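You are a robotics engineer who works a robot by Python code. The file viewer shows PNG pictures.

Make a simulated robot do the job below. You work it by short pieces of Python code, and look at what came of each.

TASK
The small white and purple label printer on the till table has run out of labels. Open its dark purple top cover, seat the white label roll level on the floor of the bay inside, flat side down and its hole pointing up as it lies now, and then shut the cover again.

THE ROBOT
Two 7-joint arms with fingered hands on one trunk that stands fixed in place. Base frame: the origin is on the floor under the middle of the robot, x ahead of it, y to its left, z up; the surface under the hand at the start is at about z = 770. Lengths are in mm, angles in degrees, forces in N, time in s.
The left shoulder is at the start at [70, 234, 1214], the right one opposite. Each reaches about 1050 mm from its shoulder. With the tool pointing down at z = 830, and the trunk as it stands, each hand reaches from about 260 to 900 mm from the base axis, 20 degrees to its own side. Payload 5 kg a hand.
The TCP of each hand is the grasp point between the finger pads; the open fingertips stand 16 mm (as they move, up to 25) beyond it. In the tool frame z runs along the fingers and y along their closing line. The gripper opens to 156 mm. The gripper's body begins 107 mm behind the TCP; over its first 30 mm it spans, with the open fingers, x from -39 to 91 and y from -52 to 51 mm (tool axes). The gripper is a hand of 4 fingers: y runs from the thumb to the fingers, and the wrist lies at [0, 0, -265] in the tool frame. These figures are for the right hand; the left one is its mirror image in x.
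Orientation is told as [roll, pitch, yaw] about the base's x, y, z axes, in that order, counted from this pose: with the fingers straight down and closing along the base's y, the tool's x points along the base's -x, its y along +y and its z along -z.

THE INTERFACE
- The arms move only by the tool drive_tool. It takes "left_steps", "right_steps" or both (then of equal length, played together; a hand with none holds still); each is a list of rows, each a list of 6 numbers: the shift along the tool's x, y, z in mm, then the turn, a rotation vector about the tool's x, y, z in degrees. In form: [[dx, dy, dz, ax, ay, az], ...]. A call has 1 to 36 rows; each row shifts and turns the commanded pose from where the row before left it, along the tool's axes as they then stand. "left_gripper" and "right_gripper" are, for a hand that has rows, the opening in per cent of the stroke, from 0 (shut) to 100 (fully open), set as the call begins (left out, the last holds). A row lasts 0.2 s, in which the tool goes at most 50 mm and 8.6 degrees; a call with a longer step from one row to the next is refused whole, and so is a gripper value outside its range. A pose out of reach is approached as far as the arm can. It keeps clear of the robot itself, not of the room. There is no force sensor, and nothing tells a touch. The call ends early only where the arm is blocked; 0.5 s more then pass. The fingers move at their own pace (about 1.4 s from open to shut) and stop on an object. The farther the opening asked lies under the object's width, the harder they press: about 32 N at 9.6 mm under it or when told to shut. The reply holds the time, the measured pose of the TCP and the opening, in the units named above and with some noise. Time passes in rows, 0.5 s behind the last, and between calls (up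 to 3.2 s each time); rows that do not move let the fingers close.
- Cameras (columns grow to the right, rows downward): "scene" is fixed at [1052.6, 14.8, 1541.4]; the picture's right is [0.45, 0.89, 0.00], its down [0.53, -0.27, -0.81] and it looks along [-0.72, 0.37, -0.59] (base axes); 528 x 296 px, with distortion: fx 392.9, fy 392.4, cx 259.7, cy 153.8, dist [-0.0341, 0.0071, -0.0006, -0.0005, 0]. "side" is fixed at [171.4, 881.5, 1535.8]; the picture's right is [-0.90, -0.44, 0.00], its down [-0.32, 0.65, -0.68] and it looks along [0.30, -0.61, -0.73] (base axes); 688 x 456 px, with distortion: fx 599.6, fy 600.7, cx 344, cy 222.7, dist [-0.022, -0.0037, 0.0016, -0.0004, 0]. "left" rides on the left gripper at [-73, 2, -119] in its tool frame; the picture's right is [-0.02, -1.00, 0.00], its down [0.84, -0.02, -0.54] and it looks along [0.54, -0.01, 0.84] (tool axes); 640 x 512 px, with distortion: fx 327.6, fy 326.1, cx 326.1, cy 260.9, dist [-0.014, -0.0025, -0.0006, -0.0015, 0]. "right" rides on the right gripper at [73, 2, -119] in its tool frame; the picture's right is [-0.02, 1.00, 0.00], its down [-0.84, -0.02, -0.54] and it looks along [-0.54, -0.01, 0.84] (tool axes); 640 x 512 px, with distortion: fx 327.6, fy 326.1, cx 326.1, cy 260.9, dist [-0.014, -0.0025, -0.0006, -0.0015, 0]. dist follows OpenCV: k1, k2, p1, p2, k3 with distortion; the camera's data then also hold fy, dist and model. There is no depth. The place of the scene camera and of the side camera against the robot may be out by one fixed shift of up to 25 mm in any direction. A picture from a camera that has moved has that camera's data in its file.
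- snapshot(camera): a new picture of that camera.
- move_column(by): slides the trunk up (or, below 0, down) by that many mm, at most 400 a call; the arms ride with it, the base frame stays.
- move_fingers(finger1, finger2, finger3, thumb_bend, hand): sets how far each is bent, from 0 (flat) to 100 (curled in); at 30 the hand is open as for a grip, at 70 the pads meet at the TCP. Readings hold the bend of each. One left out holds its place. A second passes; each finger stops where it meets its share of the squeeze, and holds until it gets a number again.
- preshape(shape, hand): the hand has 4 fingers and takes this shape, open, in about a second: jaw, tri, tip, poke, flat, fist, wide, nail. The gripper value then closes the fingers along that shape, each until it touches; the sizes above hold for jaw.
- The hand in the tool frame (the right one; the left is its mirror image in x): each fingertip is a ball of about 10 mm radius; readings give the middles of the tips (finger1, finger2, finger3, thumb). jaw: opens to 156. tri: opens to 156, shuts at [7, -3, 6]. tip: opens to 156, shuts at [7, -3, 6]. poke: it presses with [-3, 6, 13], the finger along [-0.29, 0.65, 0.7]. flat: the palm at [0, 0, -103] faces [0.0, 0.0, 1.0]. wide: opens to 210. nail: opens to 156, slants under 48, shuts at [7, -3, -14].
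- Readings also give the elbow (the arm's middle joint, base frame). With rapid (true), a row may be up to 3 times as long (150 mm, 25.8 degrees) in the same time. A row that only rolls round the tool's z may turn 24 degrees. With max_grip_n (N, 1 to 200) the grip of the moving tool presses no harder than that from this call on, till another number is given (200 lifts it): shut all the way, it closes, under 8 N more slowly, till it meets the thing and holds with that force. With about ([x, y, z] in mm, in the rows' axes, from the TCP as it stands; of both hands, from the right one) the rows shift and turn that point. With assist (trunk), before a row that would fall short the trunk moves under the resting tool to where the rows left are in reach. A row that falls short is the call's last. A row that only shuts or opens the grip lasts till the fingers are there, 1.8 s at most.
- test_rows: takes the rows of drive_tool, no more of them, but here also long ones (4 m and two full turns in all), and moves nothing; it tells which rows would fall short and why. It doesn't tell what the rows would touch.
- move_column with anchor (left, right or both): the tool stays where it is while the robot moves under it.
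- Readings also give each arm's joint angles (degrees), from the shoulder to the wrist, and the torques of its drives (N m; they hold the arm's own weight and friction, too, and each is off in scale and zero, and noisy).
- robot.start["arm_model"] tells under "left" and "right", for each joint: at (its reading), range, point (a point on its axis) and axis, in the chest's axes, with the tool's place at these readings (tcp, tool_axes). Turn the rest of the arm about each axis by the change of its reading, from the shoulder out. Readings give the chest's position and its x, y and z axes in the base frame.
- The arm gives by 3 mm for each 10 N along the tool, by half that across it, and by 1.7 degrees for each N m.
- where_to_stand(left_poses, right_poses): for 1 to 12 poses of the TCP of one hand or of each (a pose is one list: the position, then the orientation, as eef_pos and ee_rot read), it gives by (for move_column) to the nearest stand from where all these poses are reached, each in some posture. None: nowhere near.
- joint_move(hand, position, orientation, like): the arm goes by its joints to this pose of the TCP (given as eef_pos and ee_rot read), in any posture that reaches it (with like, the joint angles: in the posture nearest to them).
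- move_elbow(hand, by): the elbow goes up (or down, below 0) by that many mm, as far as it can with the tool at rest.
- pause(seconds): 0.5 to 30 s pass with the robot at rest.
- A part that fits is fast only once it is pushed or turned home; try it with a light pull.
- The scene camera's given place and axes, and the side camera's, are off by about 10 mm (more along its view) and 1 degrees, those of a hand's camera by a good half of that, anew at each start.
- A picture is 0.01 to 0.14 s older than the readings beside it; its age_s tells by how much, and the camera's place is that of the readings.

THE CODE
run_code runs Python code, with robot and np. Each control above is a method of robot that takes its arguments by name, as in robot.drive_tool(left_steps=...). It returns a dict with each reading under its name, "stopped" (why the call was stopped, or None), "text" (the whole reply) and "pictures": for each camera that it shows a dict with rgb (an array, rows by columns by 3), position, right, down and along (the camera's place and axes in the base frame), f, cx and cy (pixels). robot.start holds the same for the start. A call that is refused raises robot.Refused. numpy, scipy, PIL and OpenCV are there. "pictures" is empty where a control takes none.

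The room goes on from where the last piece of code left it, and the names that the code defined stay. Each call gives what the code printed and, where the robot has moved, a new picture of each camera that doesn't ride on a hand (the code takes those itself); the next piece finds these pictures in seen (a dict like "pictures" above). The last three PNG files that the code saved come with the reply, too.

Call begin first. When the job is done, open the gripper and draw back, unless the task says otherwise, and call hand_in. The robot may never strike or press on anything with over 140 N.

Request:
begin()

```text
The code runs in /workdir/runs/start0.
time_s: 0.0
left_eef_pos: [398.7, 514.3, 1160.2]
left_ee_rot: [0.0, 0.0, 0.0]
left_opening: 155.9
left_shape: jaw
left_bend: [30.0, 30.0, 30.0, 30.0]
left_fingertips: [[-21.6, 88.4, 6.0], [21.9, 88.3, 4.8], [21.4, -87.4, 5.3], [-22.2, -87.6, 6.3]]
left_joint angles: [36.5, 126.8, -30.5, 106.2, -59.0, 92.6, -93.9]
left_joint torques: [5.82, 16.12, 13.98, -6.91, 1.58, -0.16, -0.03]
left_elbow: [-22.5, 524.5, 1389.9]
right_eef_pos: [610.6, 22.6, 1108.1]
right_ee_rot: [0.0, 0.0, 0.0]
right_opening: 155.9
right_shape: jaw
right_bend: [30.0, 30.0, 30.0, 30.0]
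right_fingertips: [[21.8, 87.6, 6.1], [-22.0, 86.6, 5.7], [-22.1, -86.8, 5.9], [22.6, -86.5, 5.9]]
right_joint angles: [91.3, 20.1, -70.5, 75.5, -94.0, 109.6, 144.9]
right_joint torques: [30.02, -0.04, 15.72, 0.91, 1.5, 0.03, 0.45]
right_elbow: [408.1, -326.9, 1231.7]
trunk travel left (down, up): [-600.0, 340.0]
chest position: [-0.2, 1.1, 1213.8]
chest axes: [[1.0, 0.0004, -0.0001], [-0.0004, 1.0, -0.0002], [0.0001, 0.0002, 1.0]]
at 0 s; pictures: scene, side
```

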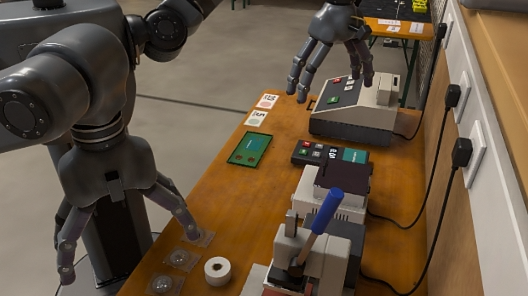

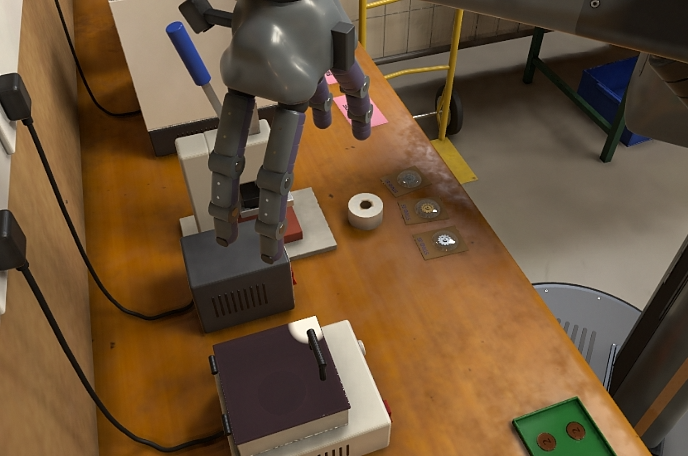

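```python
import numpy as np, cv2
from PIL import Image
print(robot.start.keys())
print(robot.start['arm_model'])
P={}
for c in ['scene','side','left','right']:
    r=robot.snapshot(camera=c)
    p=r['pictures'][c]
    P[c]=p
    print(c,{k:v for k,v in p.items() if k!='rgb'})
def save(p,name,s=1,crop=None):
    im=p['rgb']
    if crop is not None:
        x0,y0,x1,y1=crop
        im=im[y0:y1,x0:x1]
    im=cv2.resize(np.ascontiguousarray(im),None,fx=s,fy=s,interpolation=cv2.INTER_CUBIC)
    Image.fromarray(im).save(name)
save(P['left'],'l.png',1.5)
save(P['right'],'r.png',1.5)
save(P['scene'],'s.png',2.5)
```

```text
dict_keys(['stopped', 'text', 'time_s', 'left_eef_pos', 'left_ee_rot', 'left_opening', 'left_shape', 'left_bend', 'left_fingertips', 'left_joint angles', 'left_joint torques', 'left_elbow', 'right_eef_pos', 'right_ee_rot', 'right_opening', 'right_shape', 'right_bend', 'right_fingertips', 'right_joint angles', 'right_joint torques', 'right_elbow', 'trunk travel left (down, up)', 'chest position', 'chest axes', 'pictures', 'arm_model'])
{'left': {'at': [36.53, 126.84, -30.48, 106.2, -58.98, 92.58, -93.93], 'range': [[-66.0, 170.0], [-23.0, 147.0], [-147.0, 147.0], [2.0, 144.0], [-164.0, 164.0], [-115.0, 115.0], [-172.0, 172.0]], 'point': [[69.8, 156.8, 0.1], [69.8, 233.4, 0.1], [32.2, 317.7, 50.9], [-24.9, 524.5, 175.6], [107.1, 561.8, 198.6], [398.2, 513.9, 211.6], [398.2, 513.9, 156.6]], 'axis': [[0.0, -1.0, -0.0002], [0.8035, -0.0001, 0.5953], [0.357, -0.8002, -0.4819], [0.003, 0.5169, -0.856], [-0.9966, -0.0688, -0.0451], [-0.0688, 0.9976, 0.0002], [-0.0001, -0.0002, 1.0]], 'slides': [False, False, False, False, False, False, False], 'tcp': [398.2, 514.0, -53.0], 'tool_axes': [[-1.0, -0.0003, -0.0001], [-0.0003, 1.0, 0.0002], [0.0001, 0.0002, -1.0]]}, 'right':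 {'at': [91.29, 20.1, -70.47, 75.51, -93.95, 109.63, 144.92], 'range': [[-66.0, 170.0], [-23.0, 147.0], [-147.0, 147.0], [2.0, 144.0], [-164.0, 164.0], [-115.0, 115.0], [-172.0, 172.0]], 'point': [[69.8, -157.2, 0.1], [69.8, -233.8, 0.0], [168.8, -270.0, 2.3], [410.1, -325.5, 18.7], [510.5, -239.4, 62.0], [610.5, 21.1, 158.7], [610.5, 21.1, 103.7]], 'axis': [[0.0, -1.0, -0.0002], [0.0226, 0.0002, -0.9997], [0.9389, -0.3436, 0.0212], [-0.1362, -0.3142, 0.9395], [0.541, 0.7709, 0.3362], [-0.8186, 0.5744, 0.0], [0.0002, 0.0003, -1.0]], 'slides': [False, False, False, False, False, False, False], 'tcp': [610.5, 21.1, -105.9], 'tool_axes': [[-1.0, -0.0004, -0.0002], [-0.0004, 1.0, 0.0003], [0.0002, 0.0003, -1.0]]}}
scene {'position': array([1052.6,   14.8, 1541.4]), 'right': array([0.452, 0.892, 0.   ]), 'down': array([ 0.5256, -0.2663, -0.808 ]), 'along': array([-0.7207,  0.3652, -0.5892]), 'f': 392.9, 'cx': 259.7, 'cy': 153.8, 'fy': 392.4, 'dist': array([-0.0341,  0.0071, -0.0006, -0.0005,  0.    ]), 'model': 'radial', 'age_s': 0.043}
side {'position': array([ 171.4,  881.5, 1535.8]), 'right': array([-0.8972, -0.4416,  0.    ]), 'down': array([-0.3222,  0.6546, -0.6839]), 'along': array([ 0.302 , -0.6136, -0.7296]), 'f': 599.6, 'cx': 344.0, 'cy': 222.7, 'fy': 600.7, 'dist': array([-0.022 , -0.0037,  0.0016, -0.0004,  0.    ]), 'model': 'radial', 'age_s': 0.043}
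left {'position': array([ 470. ,  516.4, 1280. ]), 'right': array([ 2.410e-02, -9.997e-01, -6.000e-04]), 'down': array([-0.8382, -0.0206,  0.545 ]), 'along': array([-0.5448, -0.0127, -0.8385]), 'f': 327.6, 'cx': 326.1, 'cy': 260.9, 'fy': 326.1, 'dist': array([-0.014 , -0.0025, -0.0006, -0.0015,  0.    ]), 'model': 'radial', 'age_s': 0.023}
right {'position': array([ 537.1,   23.9, 1226.9]), 'right': array([2.420e-02, 9.997e-01, 4.000e-04]), 'down': array([ 0.8383, -0.0206,  0.5449]), 'along': array([ 0.5447, -0.0128, -0.8385]), 'f': 327.6, 'cx': 326.1, 'cy': 260.9, 'fy': 326.1, 'dist': array([-0.014 , -0.0025, -0.0006, -0.0015,  0.    ]), 'model': 'radial', 'age_s': 0.021}
at 0 s; pictures: l.png, r.png, s.png
```

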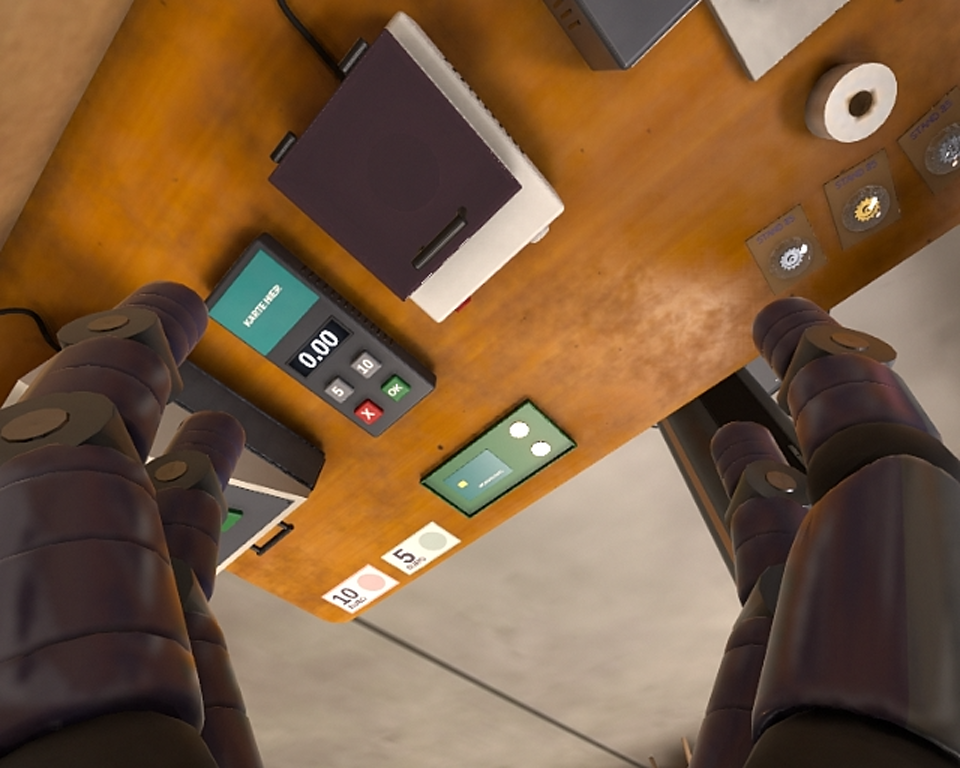

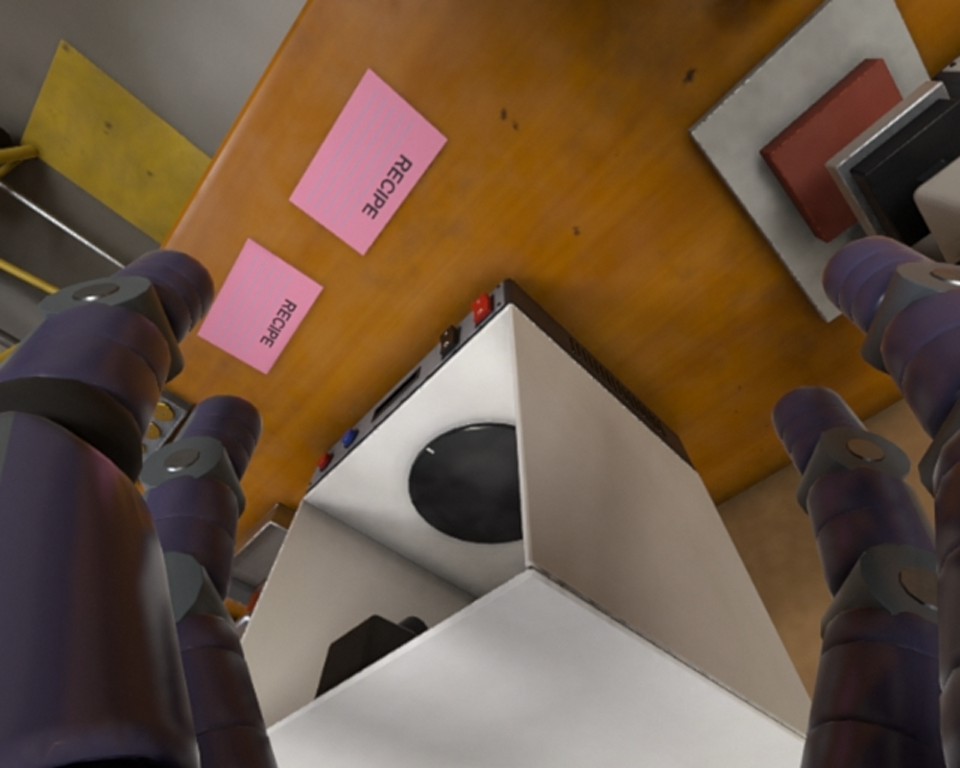

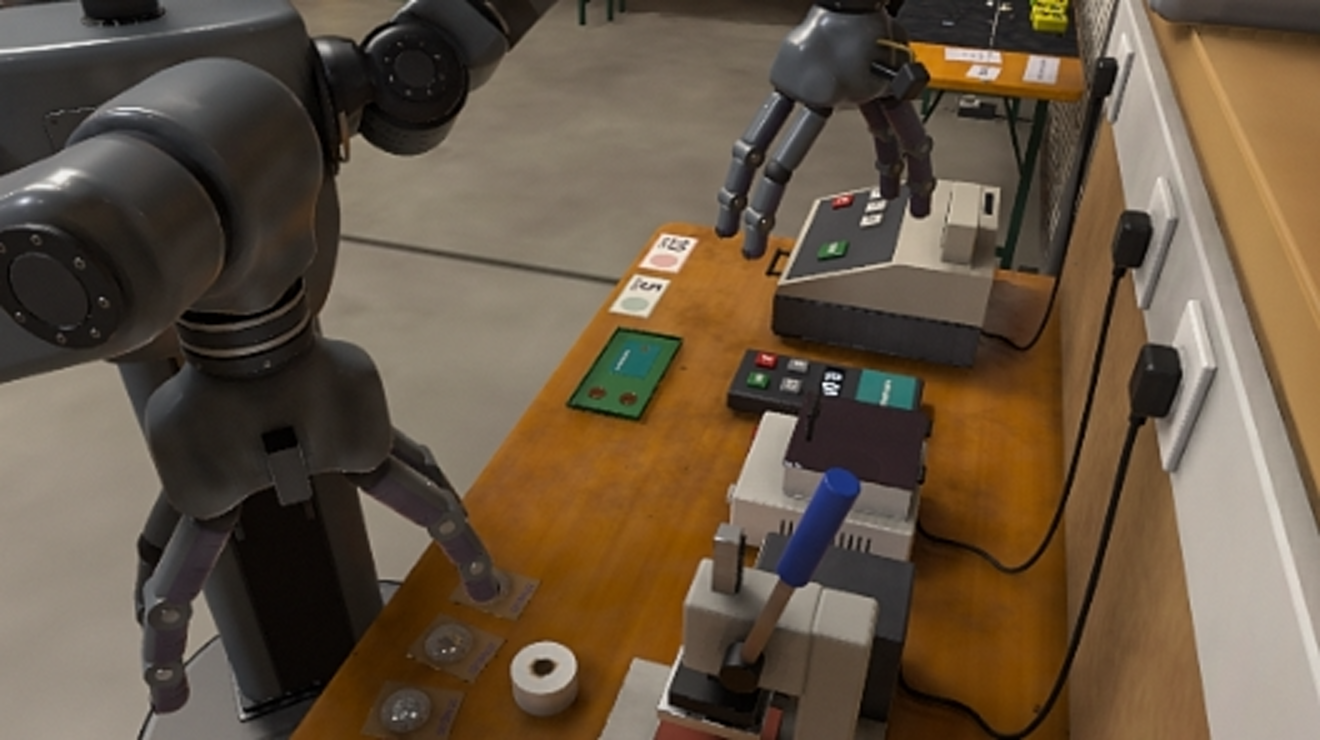

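```python
from scipy.spatial.transform import Rotation as Rot
def Kmat(p): return np.array([[p['f'],0,p['cx']],[0,p.get('fy',p['f']),p['cy']],[0,0,1]])
def Rc(p): return np.array([p['right'],p['down'],p['along']]).T
def ray(p,uv):
    q=cv2.undistortPoints(np.array([[uv]],dtype=float),Kmat(p),np.array(p['dist'],dtype=float))[0,0]
    d=Rc(p)@np.array([q[0],q[1],1.]);return np.array(p['position'],float),d/np.linalg.norm(d)
def onz(p,uv,z):
    o,d=ray(p,uv);return o+d*(z-o[2])/d[2]
def proj(p,X):
    X=np.atleast_2d(np.array(X,float))
    Xc=(X-p['position'])@Rc(p)
    uv,_=cv2.projectPoints(Xc,np.zeros(3),np.zeros(3),Kmat(p),np.array(p['dist'],float))
    return uv[:,0,:]
def tri(obs):
    A=np.zeros((3,3));b=np.zeros(3)
    for p,uv in obs:
        o,d=ray(p,uv);M=np.eye(3)-np.outer(d,d);A+=M;b+=M@o
    X=np.linalg.solve(A,b)
    return X,[np.round(proj(p,X)[0]-uv,1) for p,uv in obs]
def zoom(p,name,crop,s,grid=20,gam=1.0,pts=None):
    x0,y0,x1,y1=crop
    im=np.ascontiguousarray(p['rgb'][y0:y1,x0:x1])
    if gam!=1.0: im=(255*(im/255.)**gam).astype(np.uint8)
    im=cv2.resize(im,None,fx=s,fy=s,interpolation=cv2.INTER_CUBIC)
    if grid:
        for x in range((x0//grid+1)*grid,x1,grid):
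            X=int((x-x0+.5)*s);cv2.line(im,(X,0),(X,8),(0,255,255),1);cv2.putText(im,str(x),(X-12,20),0,0.4,(0,255,255),1)
            for y in range((y0//grid+1)*grid,y1,grid):
                cv2.circle(im,(X,int((y-y0+.5)*s)),1,(0,255,255),-1)
        for y in range((y0//grid+1)*grid,y1,grid):
            Y=int((y-y0+.5)*s);cv2.line(im,(0,Y),(8,Y),(0,255,255),1);cv2.putText(im,str(y),(10,Y+4),0,0.4,(0,255,255),1)
    if pts is not None:
        for u,v in proj(p,pts):
            cv2.drawMarker(im,(int((u-x0+.5)*s),int((v-y0+.5)*s)),(0,255,0),cv2.MARKER_CROSS,8,1)
    Image.fromarray(im).save(name)
zoom(P['left'],'a.png',(160,0,400,230),4,gam=0.7)
zoom(P['side'],'b.png',(190,296,410,456),5,gam=0.7)
zoom(P['scene'],'c.png',(270,130,400,240),8,gam=0.7)
```

```text
at 0 s; pictures: a.png, b.png, c.png
```

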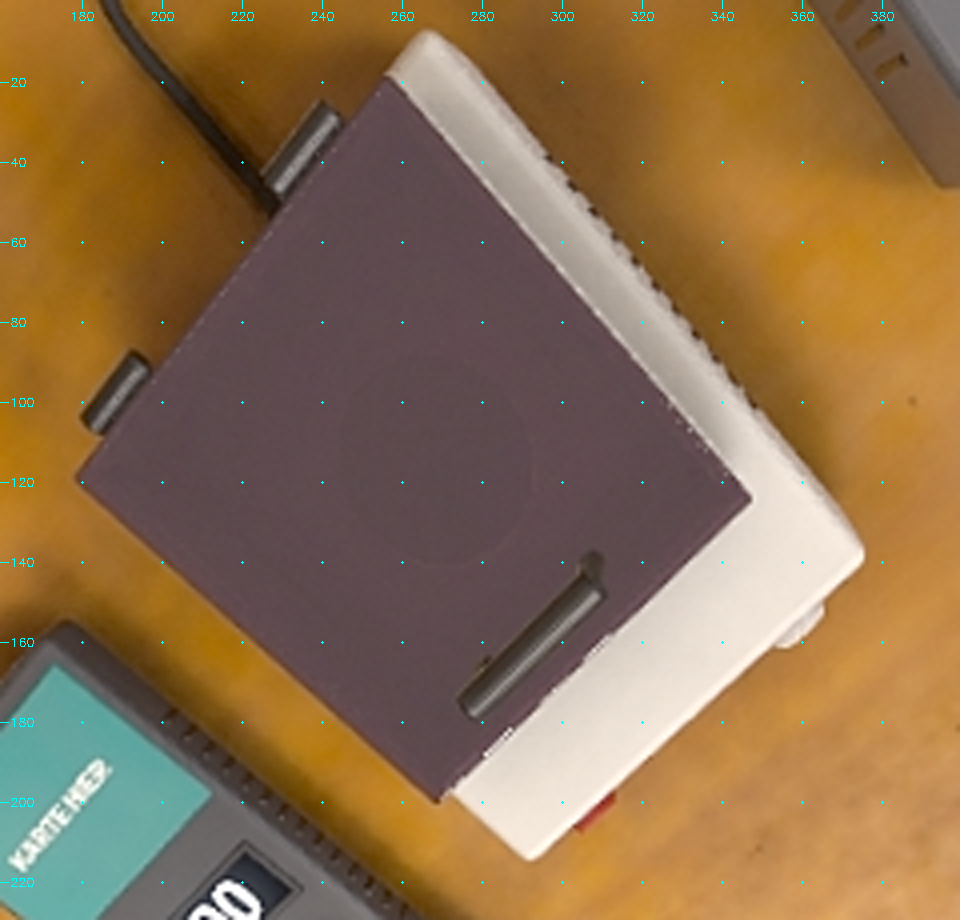

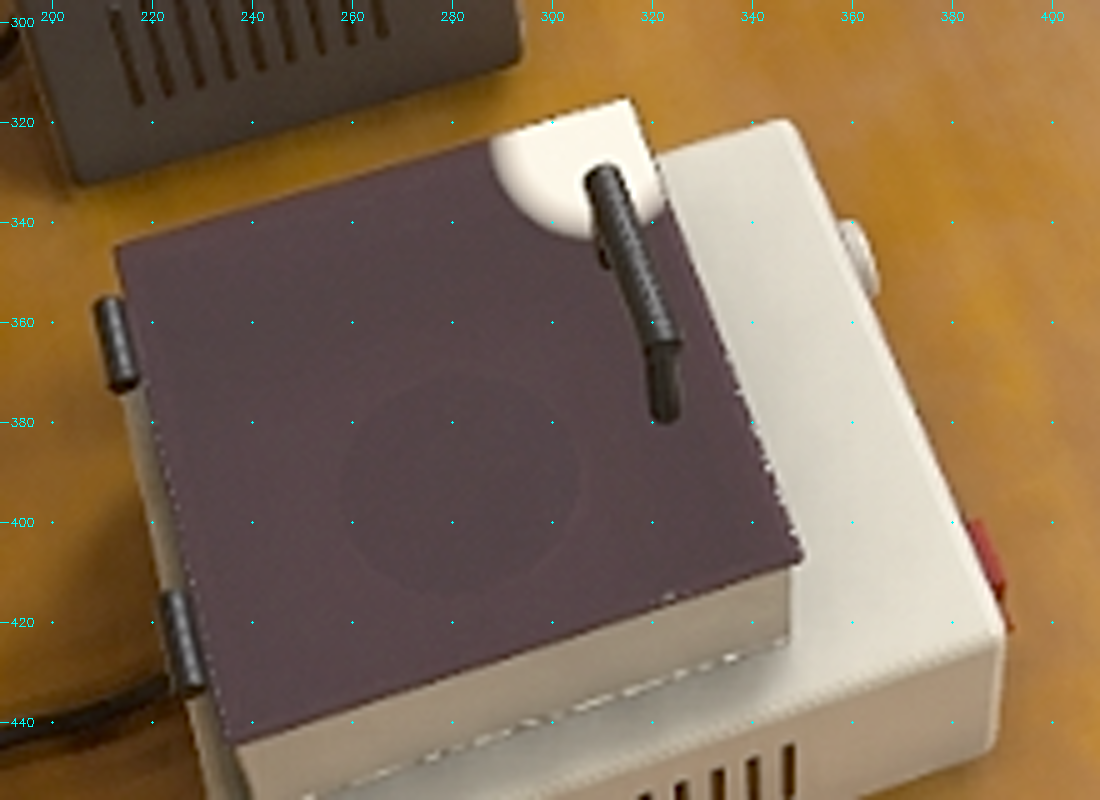

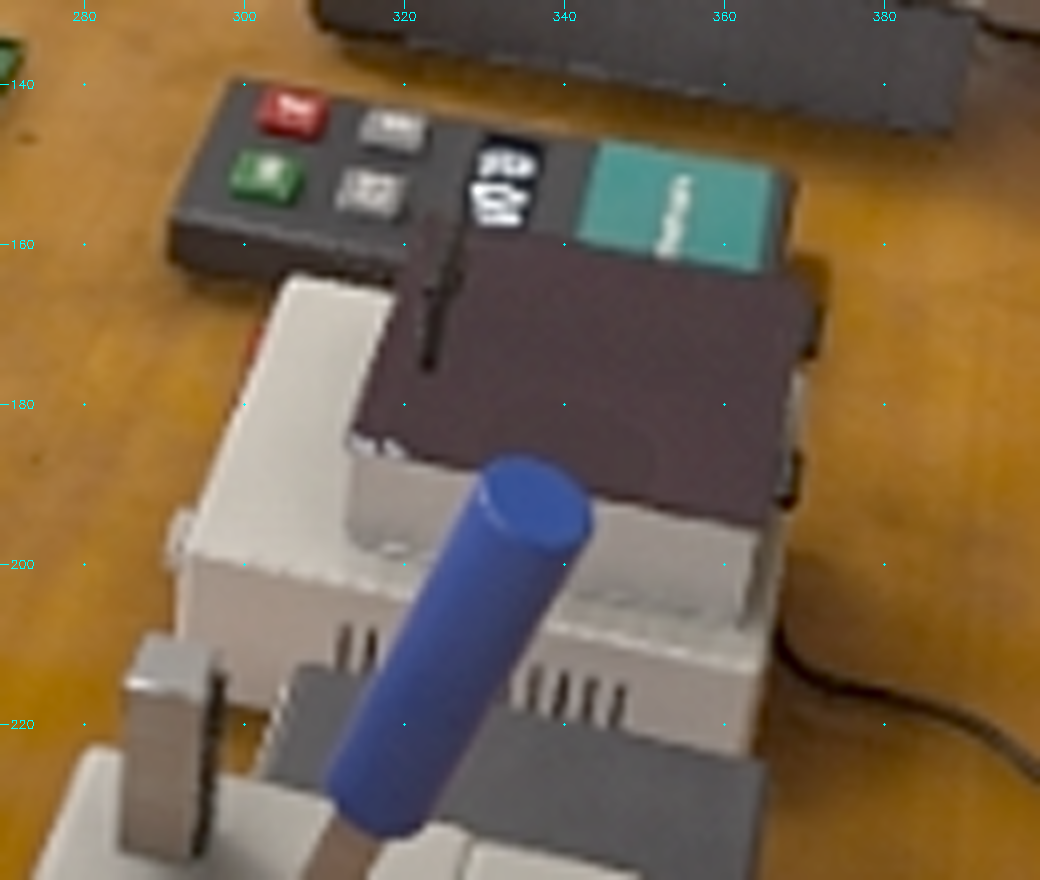

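```python
np.set_printoptions(precision=1,suppress=True)
L,S,C=P['left'],P['side'],P['scene']
for n,obs in dict(A=[(L,(256.5,18.5)),(S,(213,345)),(C,(364,194.5))],B=[(L,(347.5,124)),(S,(315,315.5)),(C,(313.5,183.5))],
  C=[(L,(269,200)),(S,(350,407.5))],D=[(L,(178,119)),(S,(236,444.5))],
  h1=[(L,(308,145.5)),(S,(310,330.5))],h2=[(L,(276,177)),(S,(322.5,363.5))],
  roll=[(L,(574,69)),(S,(366,204.5)),(C,(217.5,266.5))]).items():
    print(n,*tri(obs))
zoom(L,'a.png',(500,10,640,140),6,gam=0.8)
zoom(S,'b.png',(320,160,480,270),6,gam=0.8)
```

```text
A [501.6 588.8 867.5] [array([-1.4, -7.1]), array([0.6, 2.2]), array([-1.7, -0.9])]
B [405.2 493.2 871.3] [array([-2.6, -7.6]), array([0. , 1.8]), array([-3. , -1.8])]
C [304.9 588.6 879.5] [array([-1.5, -1.5]), array([ 2.2, -0.9])]
D [400.6 685.3 878.3] [array([-1.2, -1.4]), array([ 1.6, -0.2])]
h1 [384.2 536.1 915.2] [array([-2. , -2.3]), array([ 2.4, -0.9])]
h2 [349.1 571.7 918.9] [array([-1.5, -1.6]), array([ 2. , -0.7])]
roll [467.9 189.4 777.6] [array([-1.5, -7.5]), array([0.3, 1.3]), array([-3.3, -2.6])]
at 0 s; pictures: a.png, b.png
```

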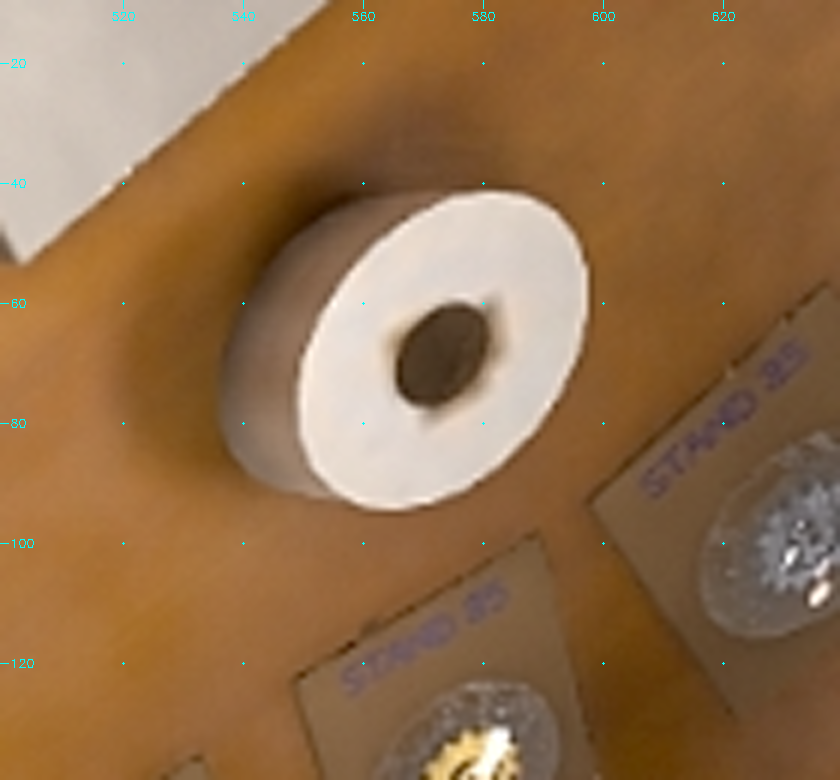

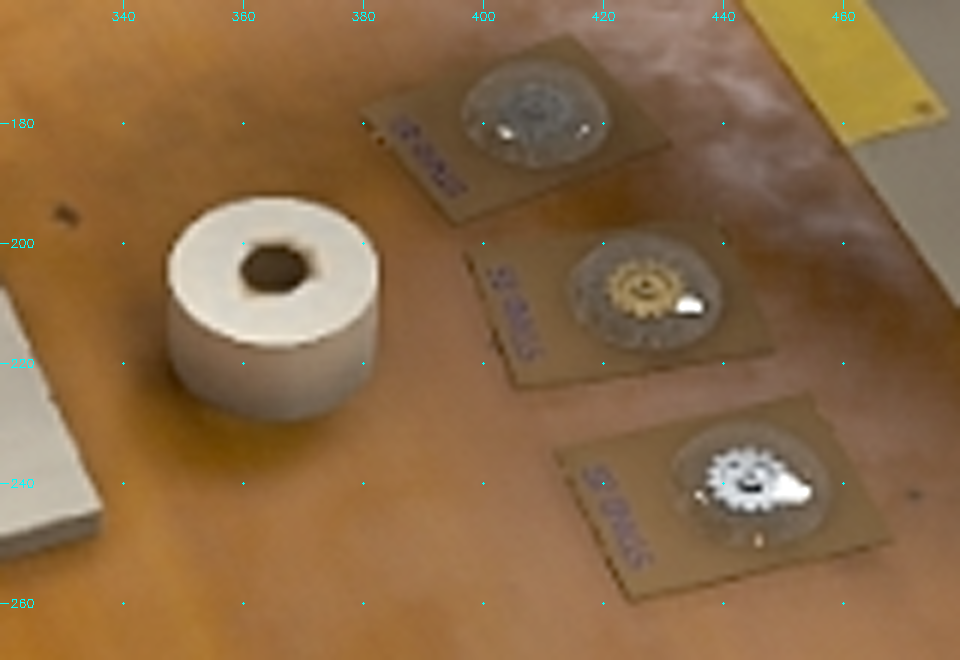

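```python
R0=np.diag([-1.,1,-1])
def Rfrom(rpy): return Rot.from_euler('xyz',rpy,degrees=True).as_matrix()@R0
def rpyof(R): return Rot.from_matrix(R@R0.T).as_euler('xyz',degrees=True)
U=np.array([1,1,0])/2**.5;V=np.array([-1,1,0])/2**.5;Z=np.array([0,0,1.])
def uvz(X): X=np.array(X);return np.array([X@U,X@V,X[2]])
def W(u,v,z): return U*u+V*v+Z*z
for n,obs in dict(lever=[(S,(176,28)),(C,(336.5,193.5))],
   plug1=[(S,(9,79)),(C,(465,140))],
   ).items():
    X,e=tri(obs);print(n,X,uvz(X),e)
for uv in [(88,230),(96,420),(84,130)]:
    print('wall foot side',uvz(onz(S,uv,760)))
for uv in [(425,200),(426,280),(424,120)]:
    print('wall foot scene',uvz(onz(C,uv,760)))
for uv in [(420,140),(540,300),(620,410)]:
    print('table edge side',uvz(onz(S,uv,760)))
save(S,'a.png',2)
```

```text
lever [ 697.9  325.  1132.9] [ 723.3 -263.7 1132.9] [array([-2.2,  0.5]), array([-1.9, -0.5])]
plug1 [ 730.6  553.8 1181.7] [ 908.3 -125.  1181.7] [array([-2.7, -0.4]), array([-1.7,  0.3])]
wall foot side [ 942.3 -315.2  760. ]
wall foot side [948.1  52.4 760. ]
wall foot side [ 938.2 -612.1  760. ]
wall foot scene [952.2 216.5 760. ]
wall foot scene [951.7 -74.4 760. ]
wall foot scene [954.6 691.7 760. ]
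table edge side [ 289.1 -354.9  760. ]
table edge side [269.8  72.5 760. ]
table edge side [263.3 270.6 760. ]
at 0 s; pictures: a.png
```

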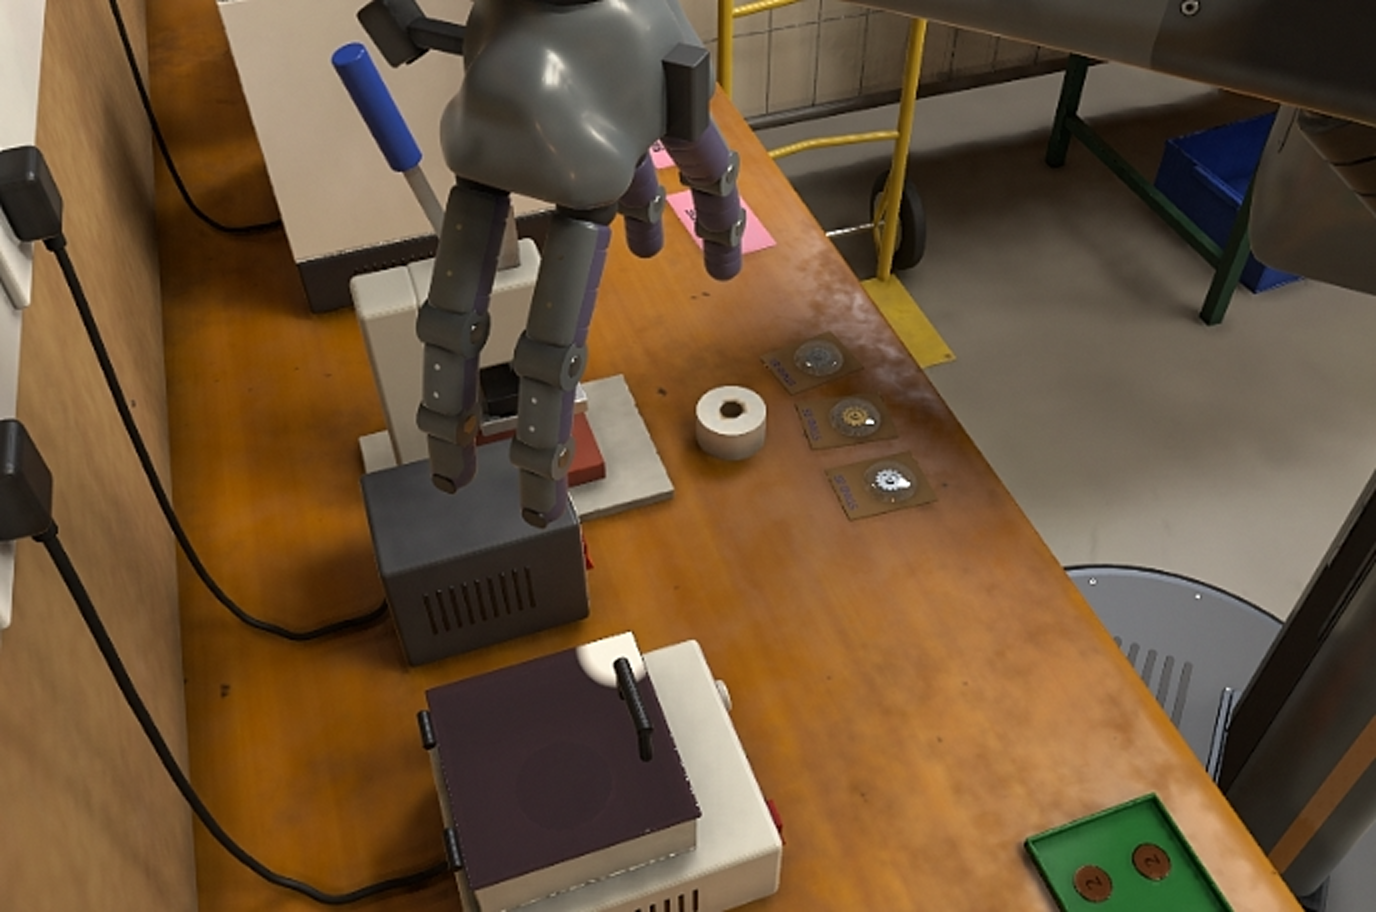

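```python
ST={'last':robot.start}
def upd(r): ST['last']=r;return r
def pose(h,r=None):
    r=r or ST['last'];return np.array(r[h+'_eef_pos'],float),Rfrom(r[h+'_ee_rot'])
CMD={'left':pose('left'),'right':pose('right')}
def mkrows(start,way,step=30,ang=6):
    p,R=start;rows=[]
    for (p1,R1) in way:
        p1=np.array(p1,float)
        rv=Rot.from_matrix(R.T@R1).as_rotvec()
        n=max(1,int(np.ceil(max(np.linalg.norm(p1-p)/step,np.degrees(np.linalg.norm(rv))/ang)-1e-6)))
        p0,Rs=p.copy(),R.copy()
        for i in range(1,n+1):
            pn=p0+(p1-p0)*i/n;Rn=Rs@Rot.from_rotvec(rv*i/n).as_matrix()
            rows.append([*map(float,R.T@(pn-p)),*map(float,np.degrees(Rot.from_matrix(R.T@Rn).as_rotvec()))])
            p,R=pn,Rn
    return rows,(p,R)
def rep(h='left',r=None):
    r=r or ST['last']
    print('t',r['time_s'],'stop',r['stopped'],'| pos',np.array(r[h+'_eef_pos']),'uvz',uvz(r[h+'_eef_pos']),'rot',r[h+'_ee_rot'],'open',r[h+'_opening'],'\n   j',r[h+'_joint angles'],'tq',r[h+'_joint torques'],'elbow',r[h+'_elbow'])
def go(way,h='left',step=30,ang=6,grip=None,hold=0,frm='meas',quiet=False,**kw):
    start=pose(h) if frm=='meas' else CMD[h]
    rows,end=mkrows(start,way,step,ang)
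    rows+=[[0.]*6]*hold
    while rows:
        a={h+'_steps':rows[:36]};rows=rows[36:]
        if grip is not None:a[h+'_gripper']=grip
        r=upd(robot.drive_tool(**a,**kw))
        if r['stopped']:
            print('STOPPED',r['stopped']);CMD[h]=pose(h);break
    else: CMD[h]=end
    if not quiet:
        rep(h);print('   err',pose(h)[0]-end[0],np.degrees(Rot.from_matrix(pose(h)[1]@end[1].T).as_rotvec()))
    return r
def test(way,h='left',step=30,ang=6):
    rows,end=mkrows(pose(h),way,step,ang)
    r=robot.test_rows(**{h+'_steps':rows[:36]});print(len(rows),r['text'])
    return r
VIEWS=[]
def snap(c='left'):
    r=robot.snapshot(camera=c);p=r['pictures'][c]
    if 'left_eef_pos' in r: upd(r)
    if c in('left','right'):
        p['tool']=pose(c);p['hand']=c;VIEWS.append(p)
    return p
P['left']['tool']=pose('left',robot.start);P['left']['hand']='left';VIEWS.append(P['left'])
test([(W(600,130,1100),Rfrom([0,0,-45]))])
test([(W(600,130,1100),Rfrom([0,0,45]))])
test([(W(600,130,1100),Rfrom([0,0,135]))])
```

```text
8 every row is in reach
left fingertips at the last pose, as now bent (base frame): [[410.0, 563.0, 1095.0], [379.0, 594.0, 1095.0], [254.0, 469.0, 1095.0], [285.0, 438.0, 1095.0]]
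8 every row is in reach
left fingertips at the last pose, as now bent (base frame): [[285.0, 594.0, 1095.0], [254.0, 562.0, 1095.0], [379.0, 438.0, 1095.0], [410.0, 469.0, 1095.0]]
23 every row is in reach
left fingertips at the last pose, as now bent (base frame): [[254.0, 470.0, 1095.0], [285.0, 438.0, 1095.0], [410.0, 563.0, 1095.0], [379.0, 594.0, 1095.0]]
at 0 s; pictures: scene, side
```

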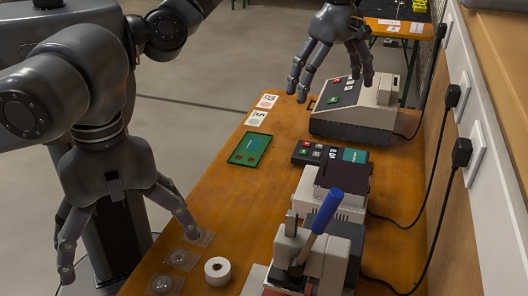

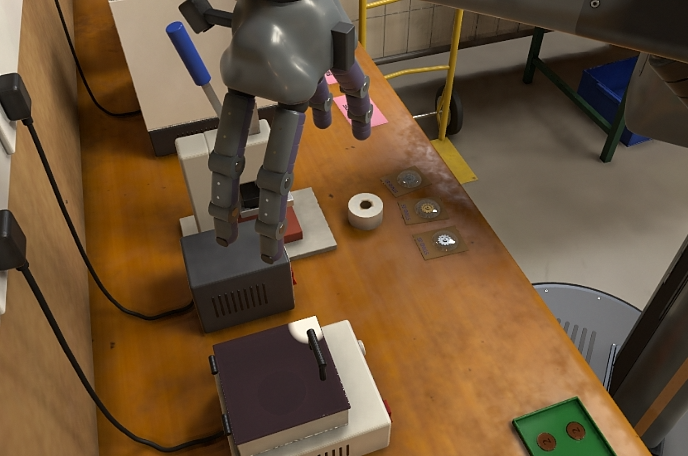

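```python
AM=robot.start['arm_model']
def fk(h,q,chest=None):
    m=AM[h];R=np.eye(3);t=np.zeros(3);pts=[]
    for i in range(7):
        a=np.array(m['axis'][i]);a/=np.linalg.norm(a);pt=np.array(m['point'][i])
        pts.append(R@pt+t)
        Ri=Rot.from_rotvec(a*np.radians(q[i]-m['at'][i])).as_matrix()
        t=R@(pt-Ri@pt)+t;R=R@Ri
    c=np.array(ST['last']['chest position'] if chest is None else chest)
    return R@np.array(m['tcp'])+t+c,R@np.array(m['tool_axes']).T,np.array(pts)+c
go([(W(640,60,1100),Rfrom([0,0,-45]))])
v1=snap();save(v1,'a.png',1.5)
print(fk('left',ST['last']['left_joint angles'])[0])
go([(W(700,20,1060),Rfrom([0,0,-45]))])
v2=snap();save(v2,'b.png',1.5)
```

```text
t 2.0 stop None | pos [ 409.8  494.4 1099.4] uvz [ 639.4   59.8 1099.4] rot [-0.2, 0.1, -45.2] open 155.9 
   j [41.3, 118.8, -35.7, 110.5, -66.9, 91.0, -132.6] tq [6.91, 15.33, 14.57, -5.35, 1.58, -0.19, 0.0] elbow [-10.2, 552.1, 1348.2]
   err [-0.3 -0.6 -0.6] [-0.1  0.2 -0.2]
[ 408.9  495.8 1101.1]
t 3.2 stop None | pos [ 480.3  509.3 1061.1] uvz [ 699.8   20.5 1061.1] rot [0.2, -0.2, -45.0] open 155.9 
   j [27.8, 104.1, -22.6, 100.1, -76.7, 93.3, -130.5] tq [11.17, 19.04, 15.63, -3.26, 1.68, -0.23, 0.03] elbow [65.8, 578.9, 1295.6]
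   err [-0.5  0.2  1.1] [ 0.  -0.3  0. ]
at 3 s; pictures: scene, side, a.png, b.png
```

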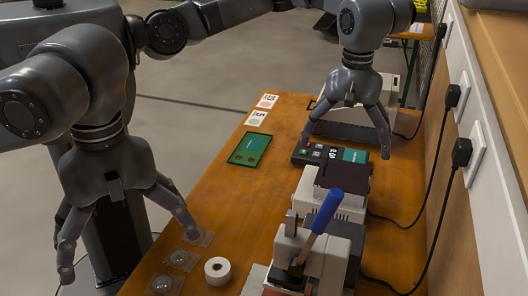

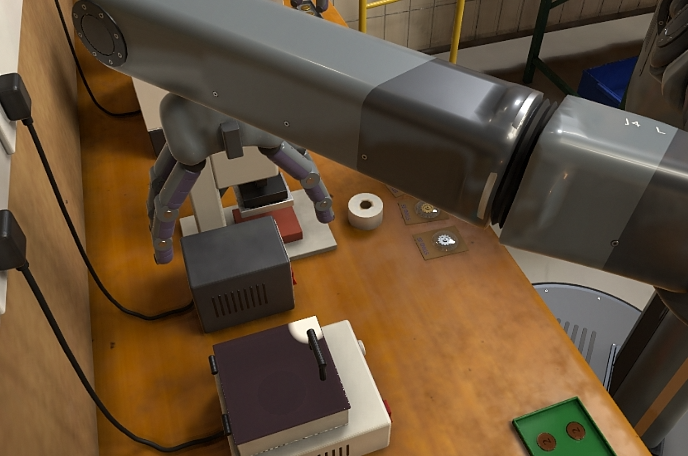

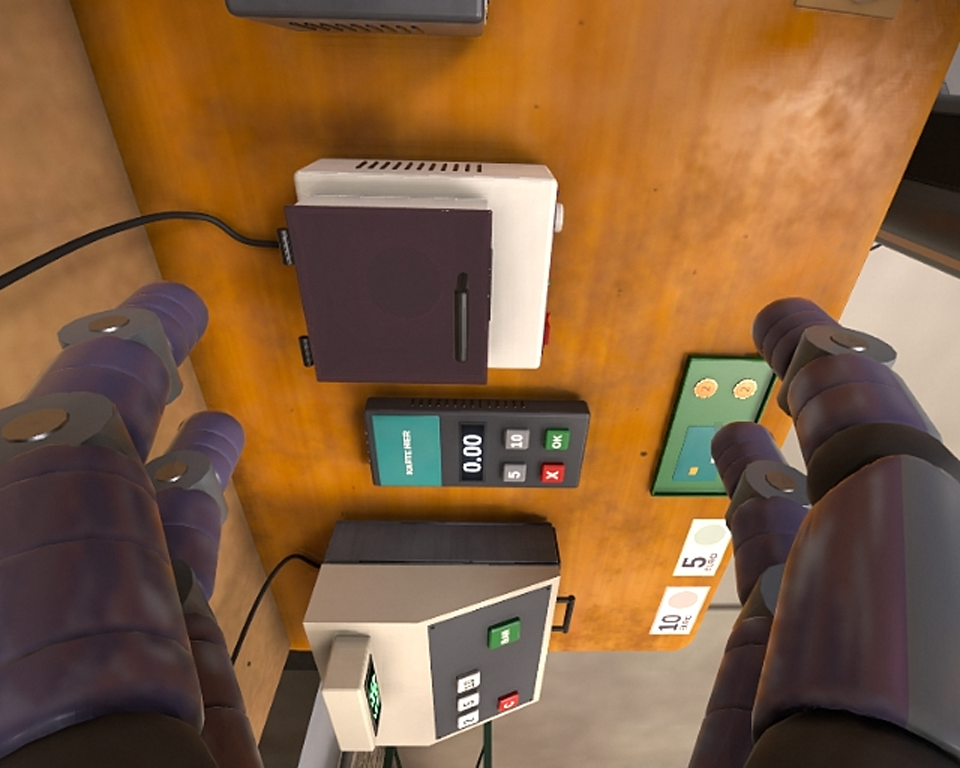

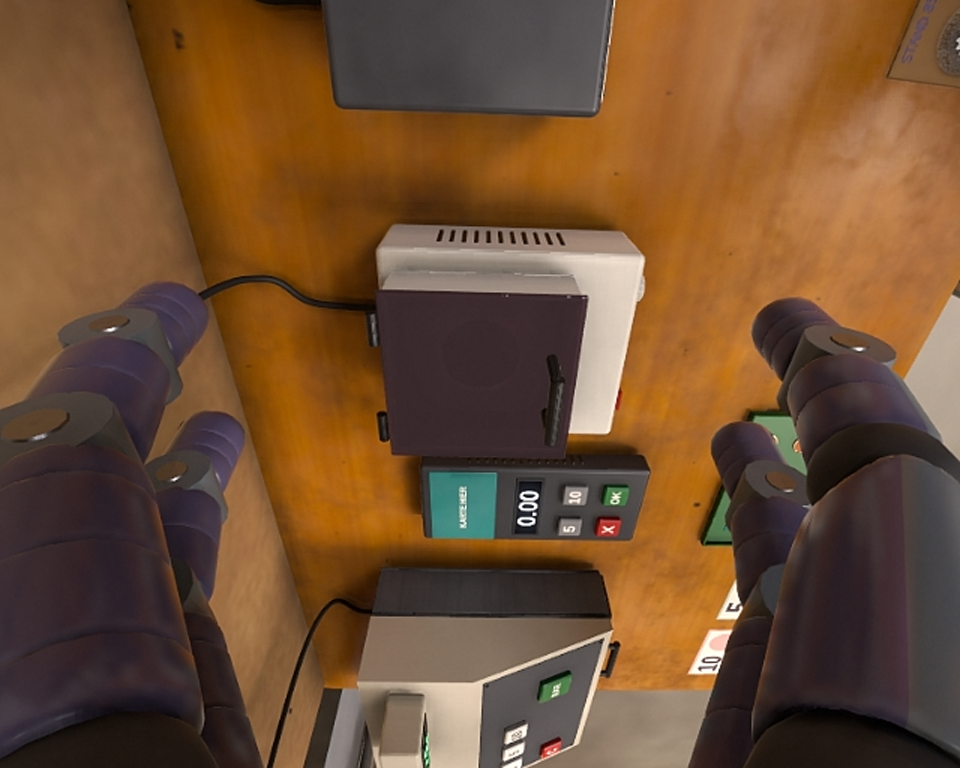

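```python
go([(W(700,130,1060),Rfrom([0,0,45]))])
v3=snap();save(v3,'a.png',1.5)
go([(W(660,190,1040),Rfrom([0,0,135]))])
v4=snap();save(v4,'b.png',1.5)
def Rt(tilt,yaw=135):  # tool leaning so that it points toward +U by tilt
    return Rot.from_rotvec(-V*np.radians(tilt)).as_matrix()@Rfrom([0,0,yaw])
print(Rt(40))
test([(W(560,140,1020),Rt(40))])
```

```text
t 6.7 stop None | pos [ 403.7  587.7 1060.6] uvz [ 701.   130.1 1060.6] rot [0.4, -0.1, 45.4] open 155.9 
   j [34.1, 125.3, -43.7, 102.5, -62.9, 80.6, -57.0] tq [6.36, 18.61, 14.37, -5.89, 1.6, -0.11, -0.05] elbow [-14.5, 532.8, 1379.6]
   err [0.6 0.8 0.6] [0.4 0.2 0.4]
t 10.1 stop None | pos [ 332.3  601.  1039.5] uvz [ 659.9  190.  1039.5] rot [0.1, 0.2, 134.6] open 155.9 
   j [39.3, 136.6, -57.0, 110.1, -58.8, 73.2, 24.1] tq [2.74, 16.94, 13.68, -6.47, 1.53, -0.04, -0.01] elbow [-64.7, 498.1, 1409.7]
   err [-0.  -0.  -0.5] [-0.2 -0.1 -0.4]
[[ 0.7 -0.5  0.5]
 [-0.7 -0.5  0.5]
 [-0.  -0.6 -0.8]]
7 left hand would fall short: row 6, 7 (row 6: joint 2, 4 at its end (1 is at the shoulder); short by 17.0 mm and 6.0 degrees; the last pose is in reach with the trunk moved by -200.0 mm; with assist the robot looks for a place from which the rows are in reach)
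left fingertips at the last pose, as now bent (base frame): [[237.0, 465.0, 959.0], [268.0, 434.0, 959.0], [363.0, 530.0, 1072.0], [332.0, 561.0, 1072.0]]
at 10 s; pictures: scene, side, a.png, b.png
```

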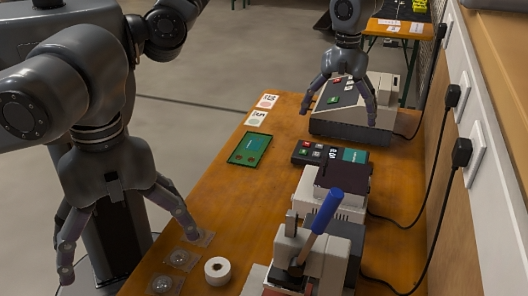

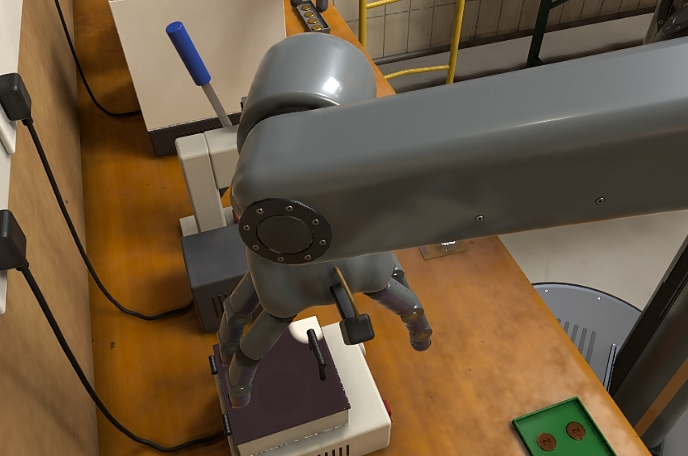

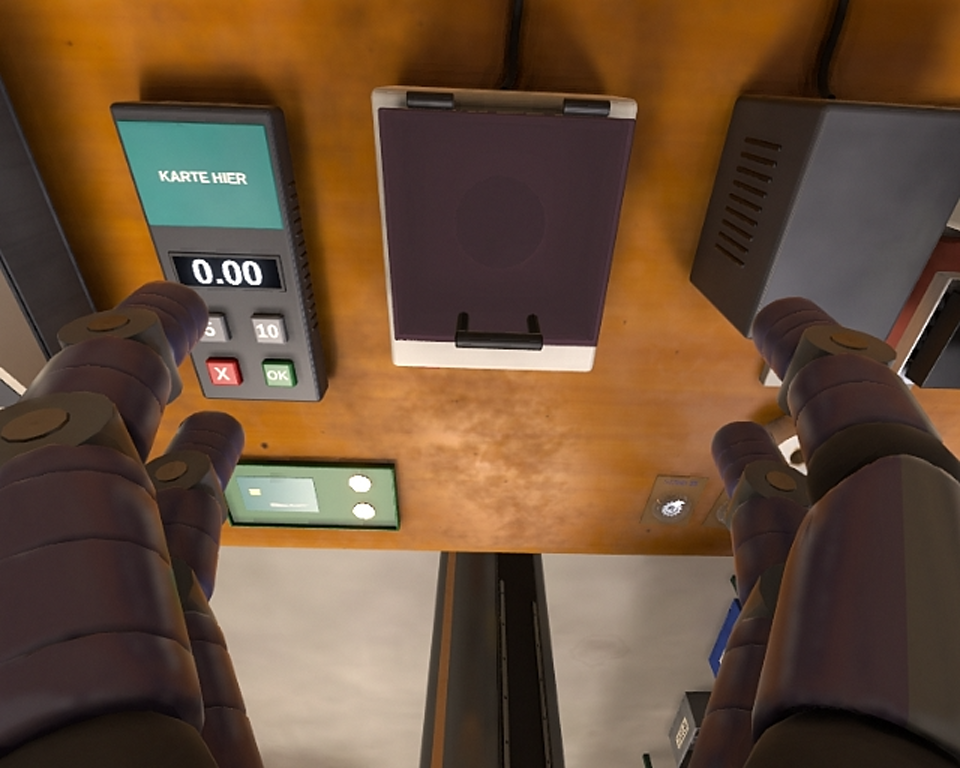

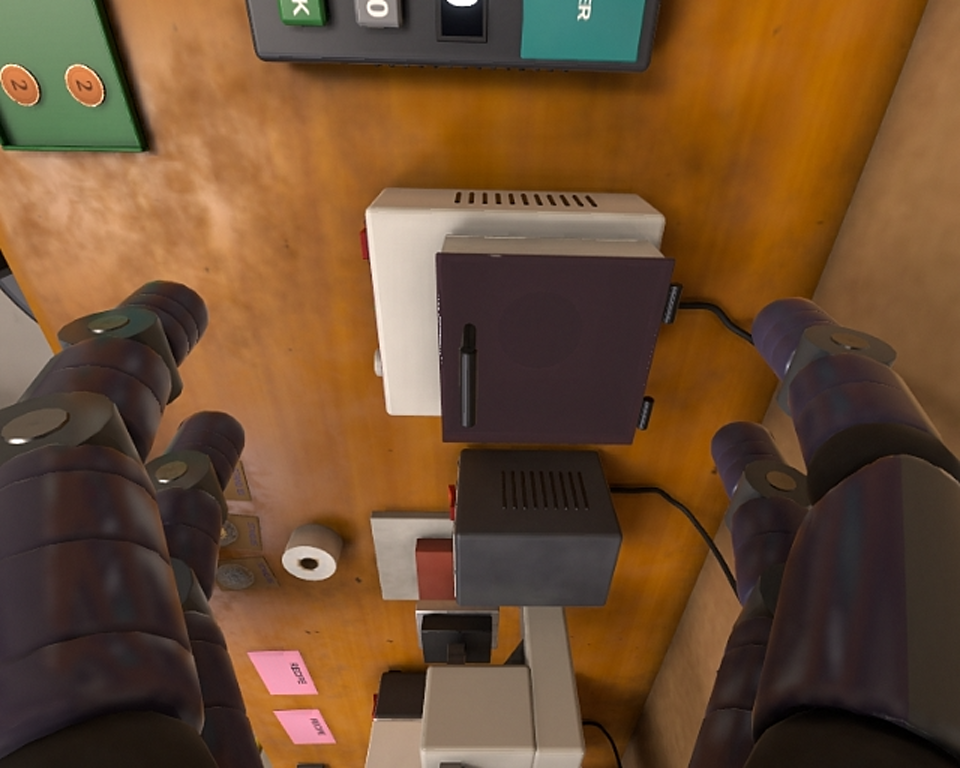

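```python
zoom(v1,'a.png',(170,95,390,270),5,gam=0.7)
zoom(v2,'b.png',(230,140,450,315),5,gam=0.7)
zoom(v3,'c.png',(230,45,440,260),5,gam=0.7)
```

```text
at 10 s; pictures: a.png, b.png, c.png
```

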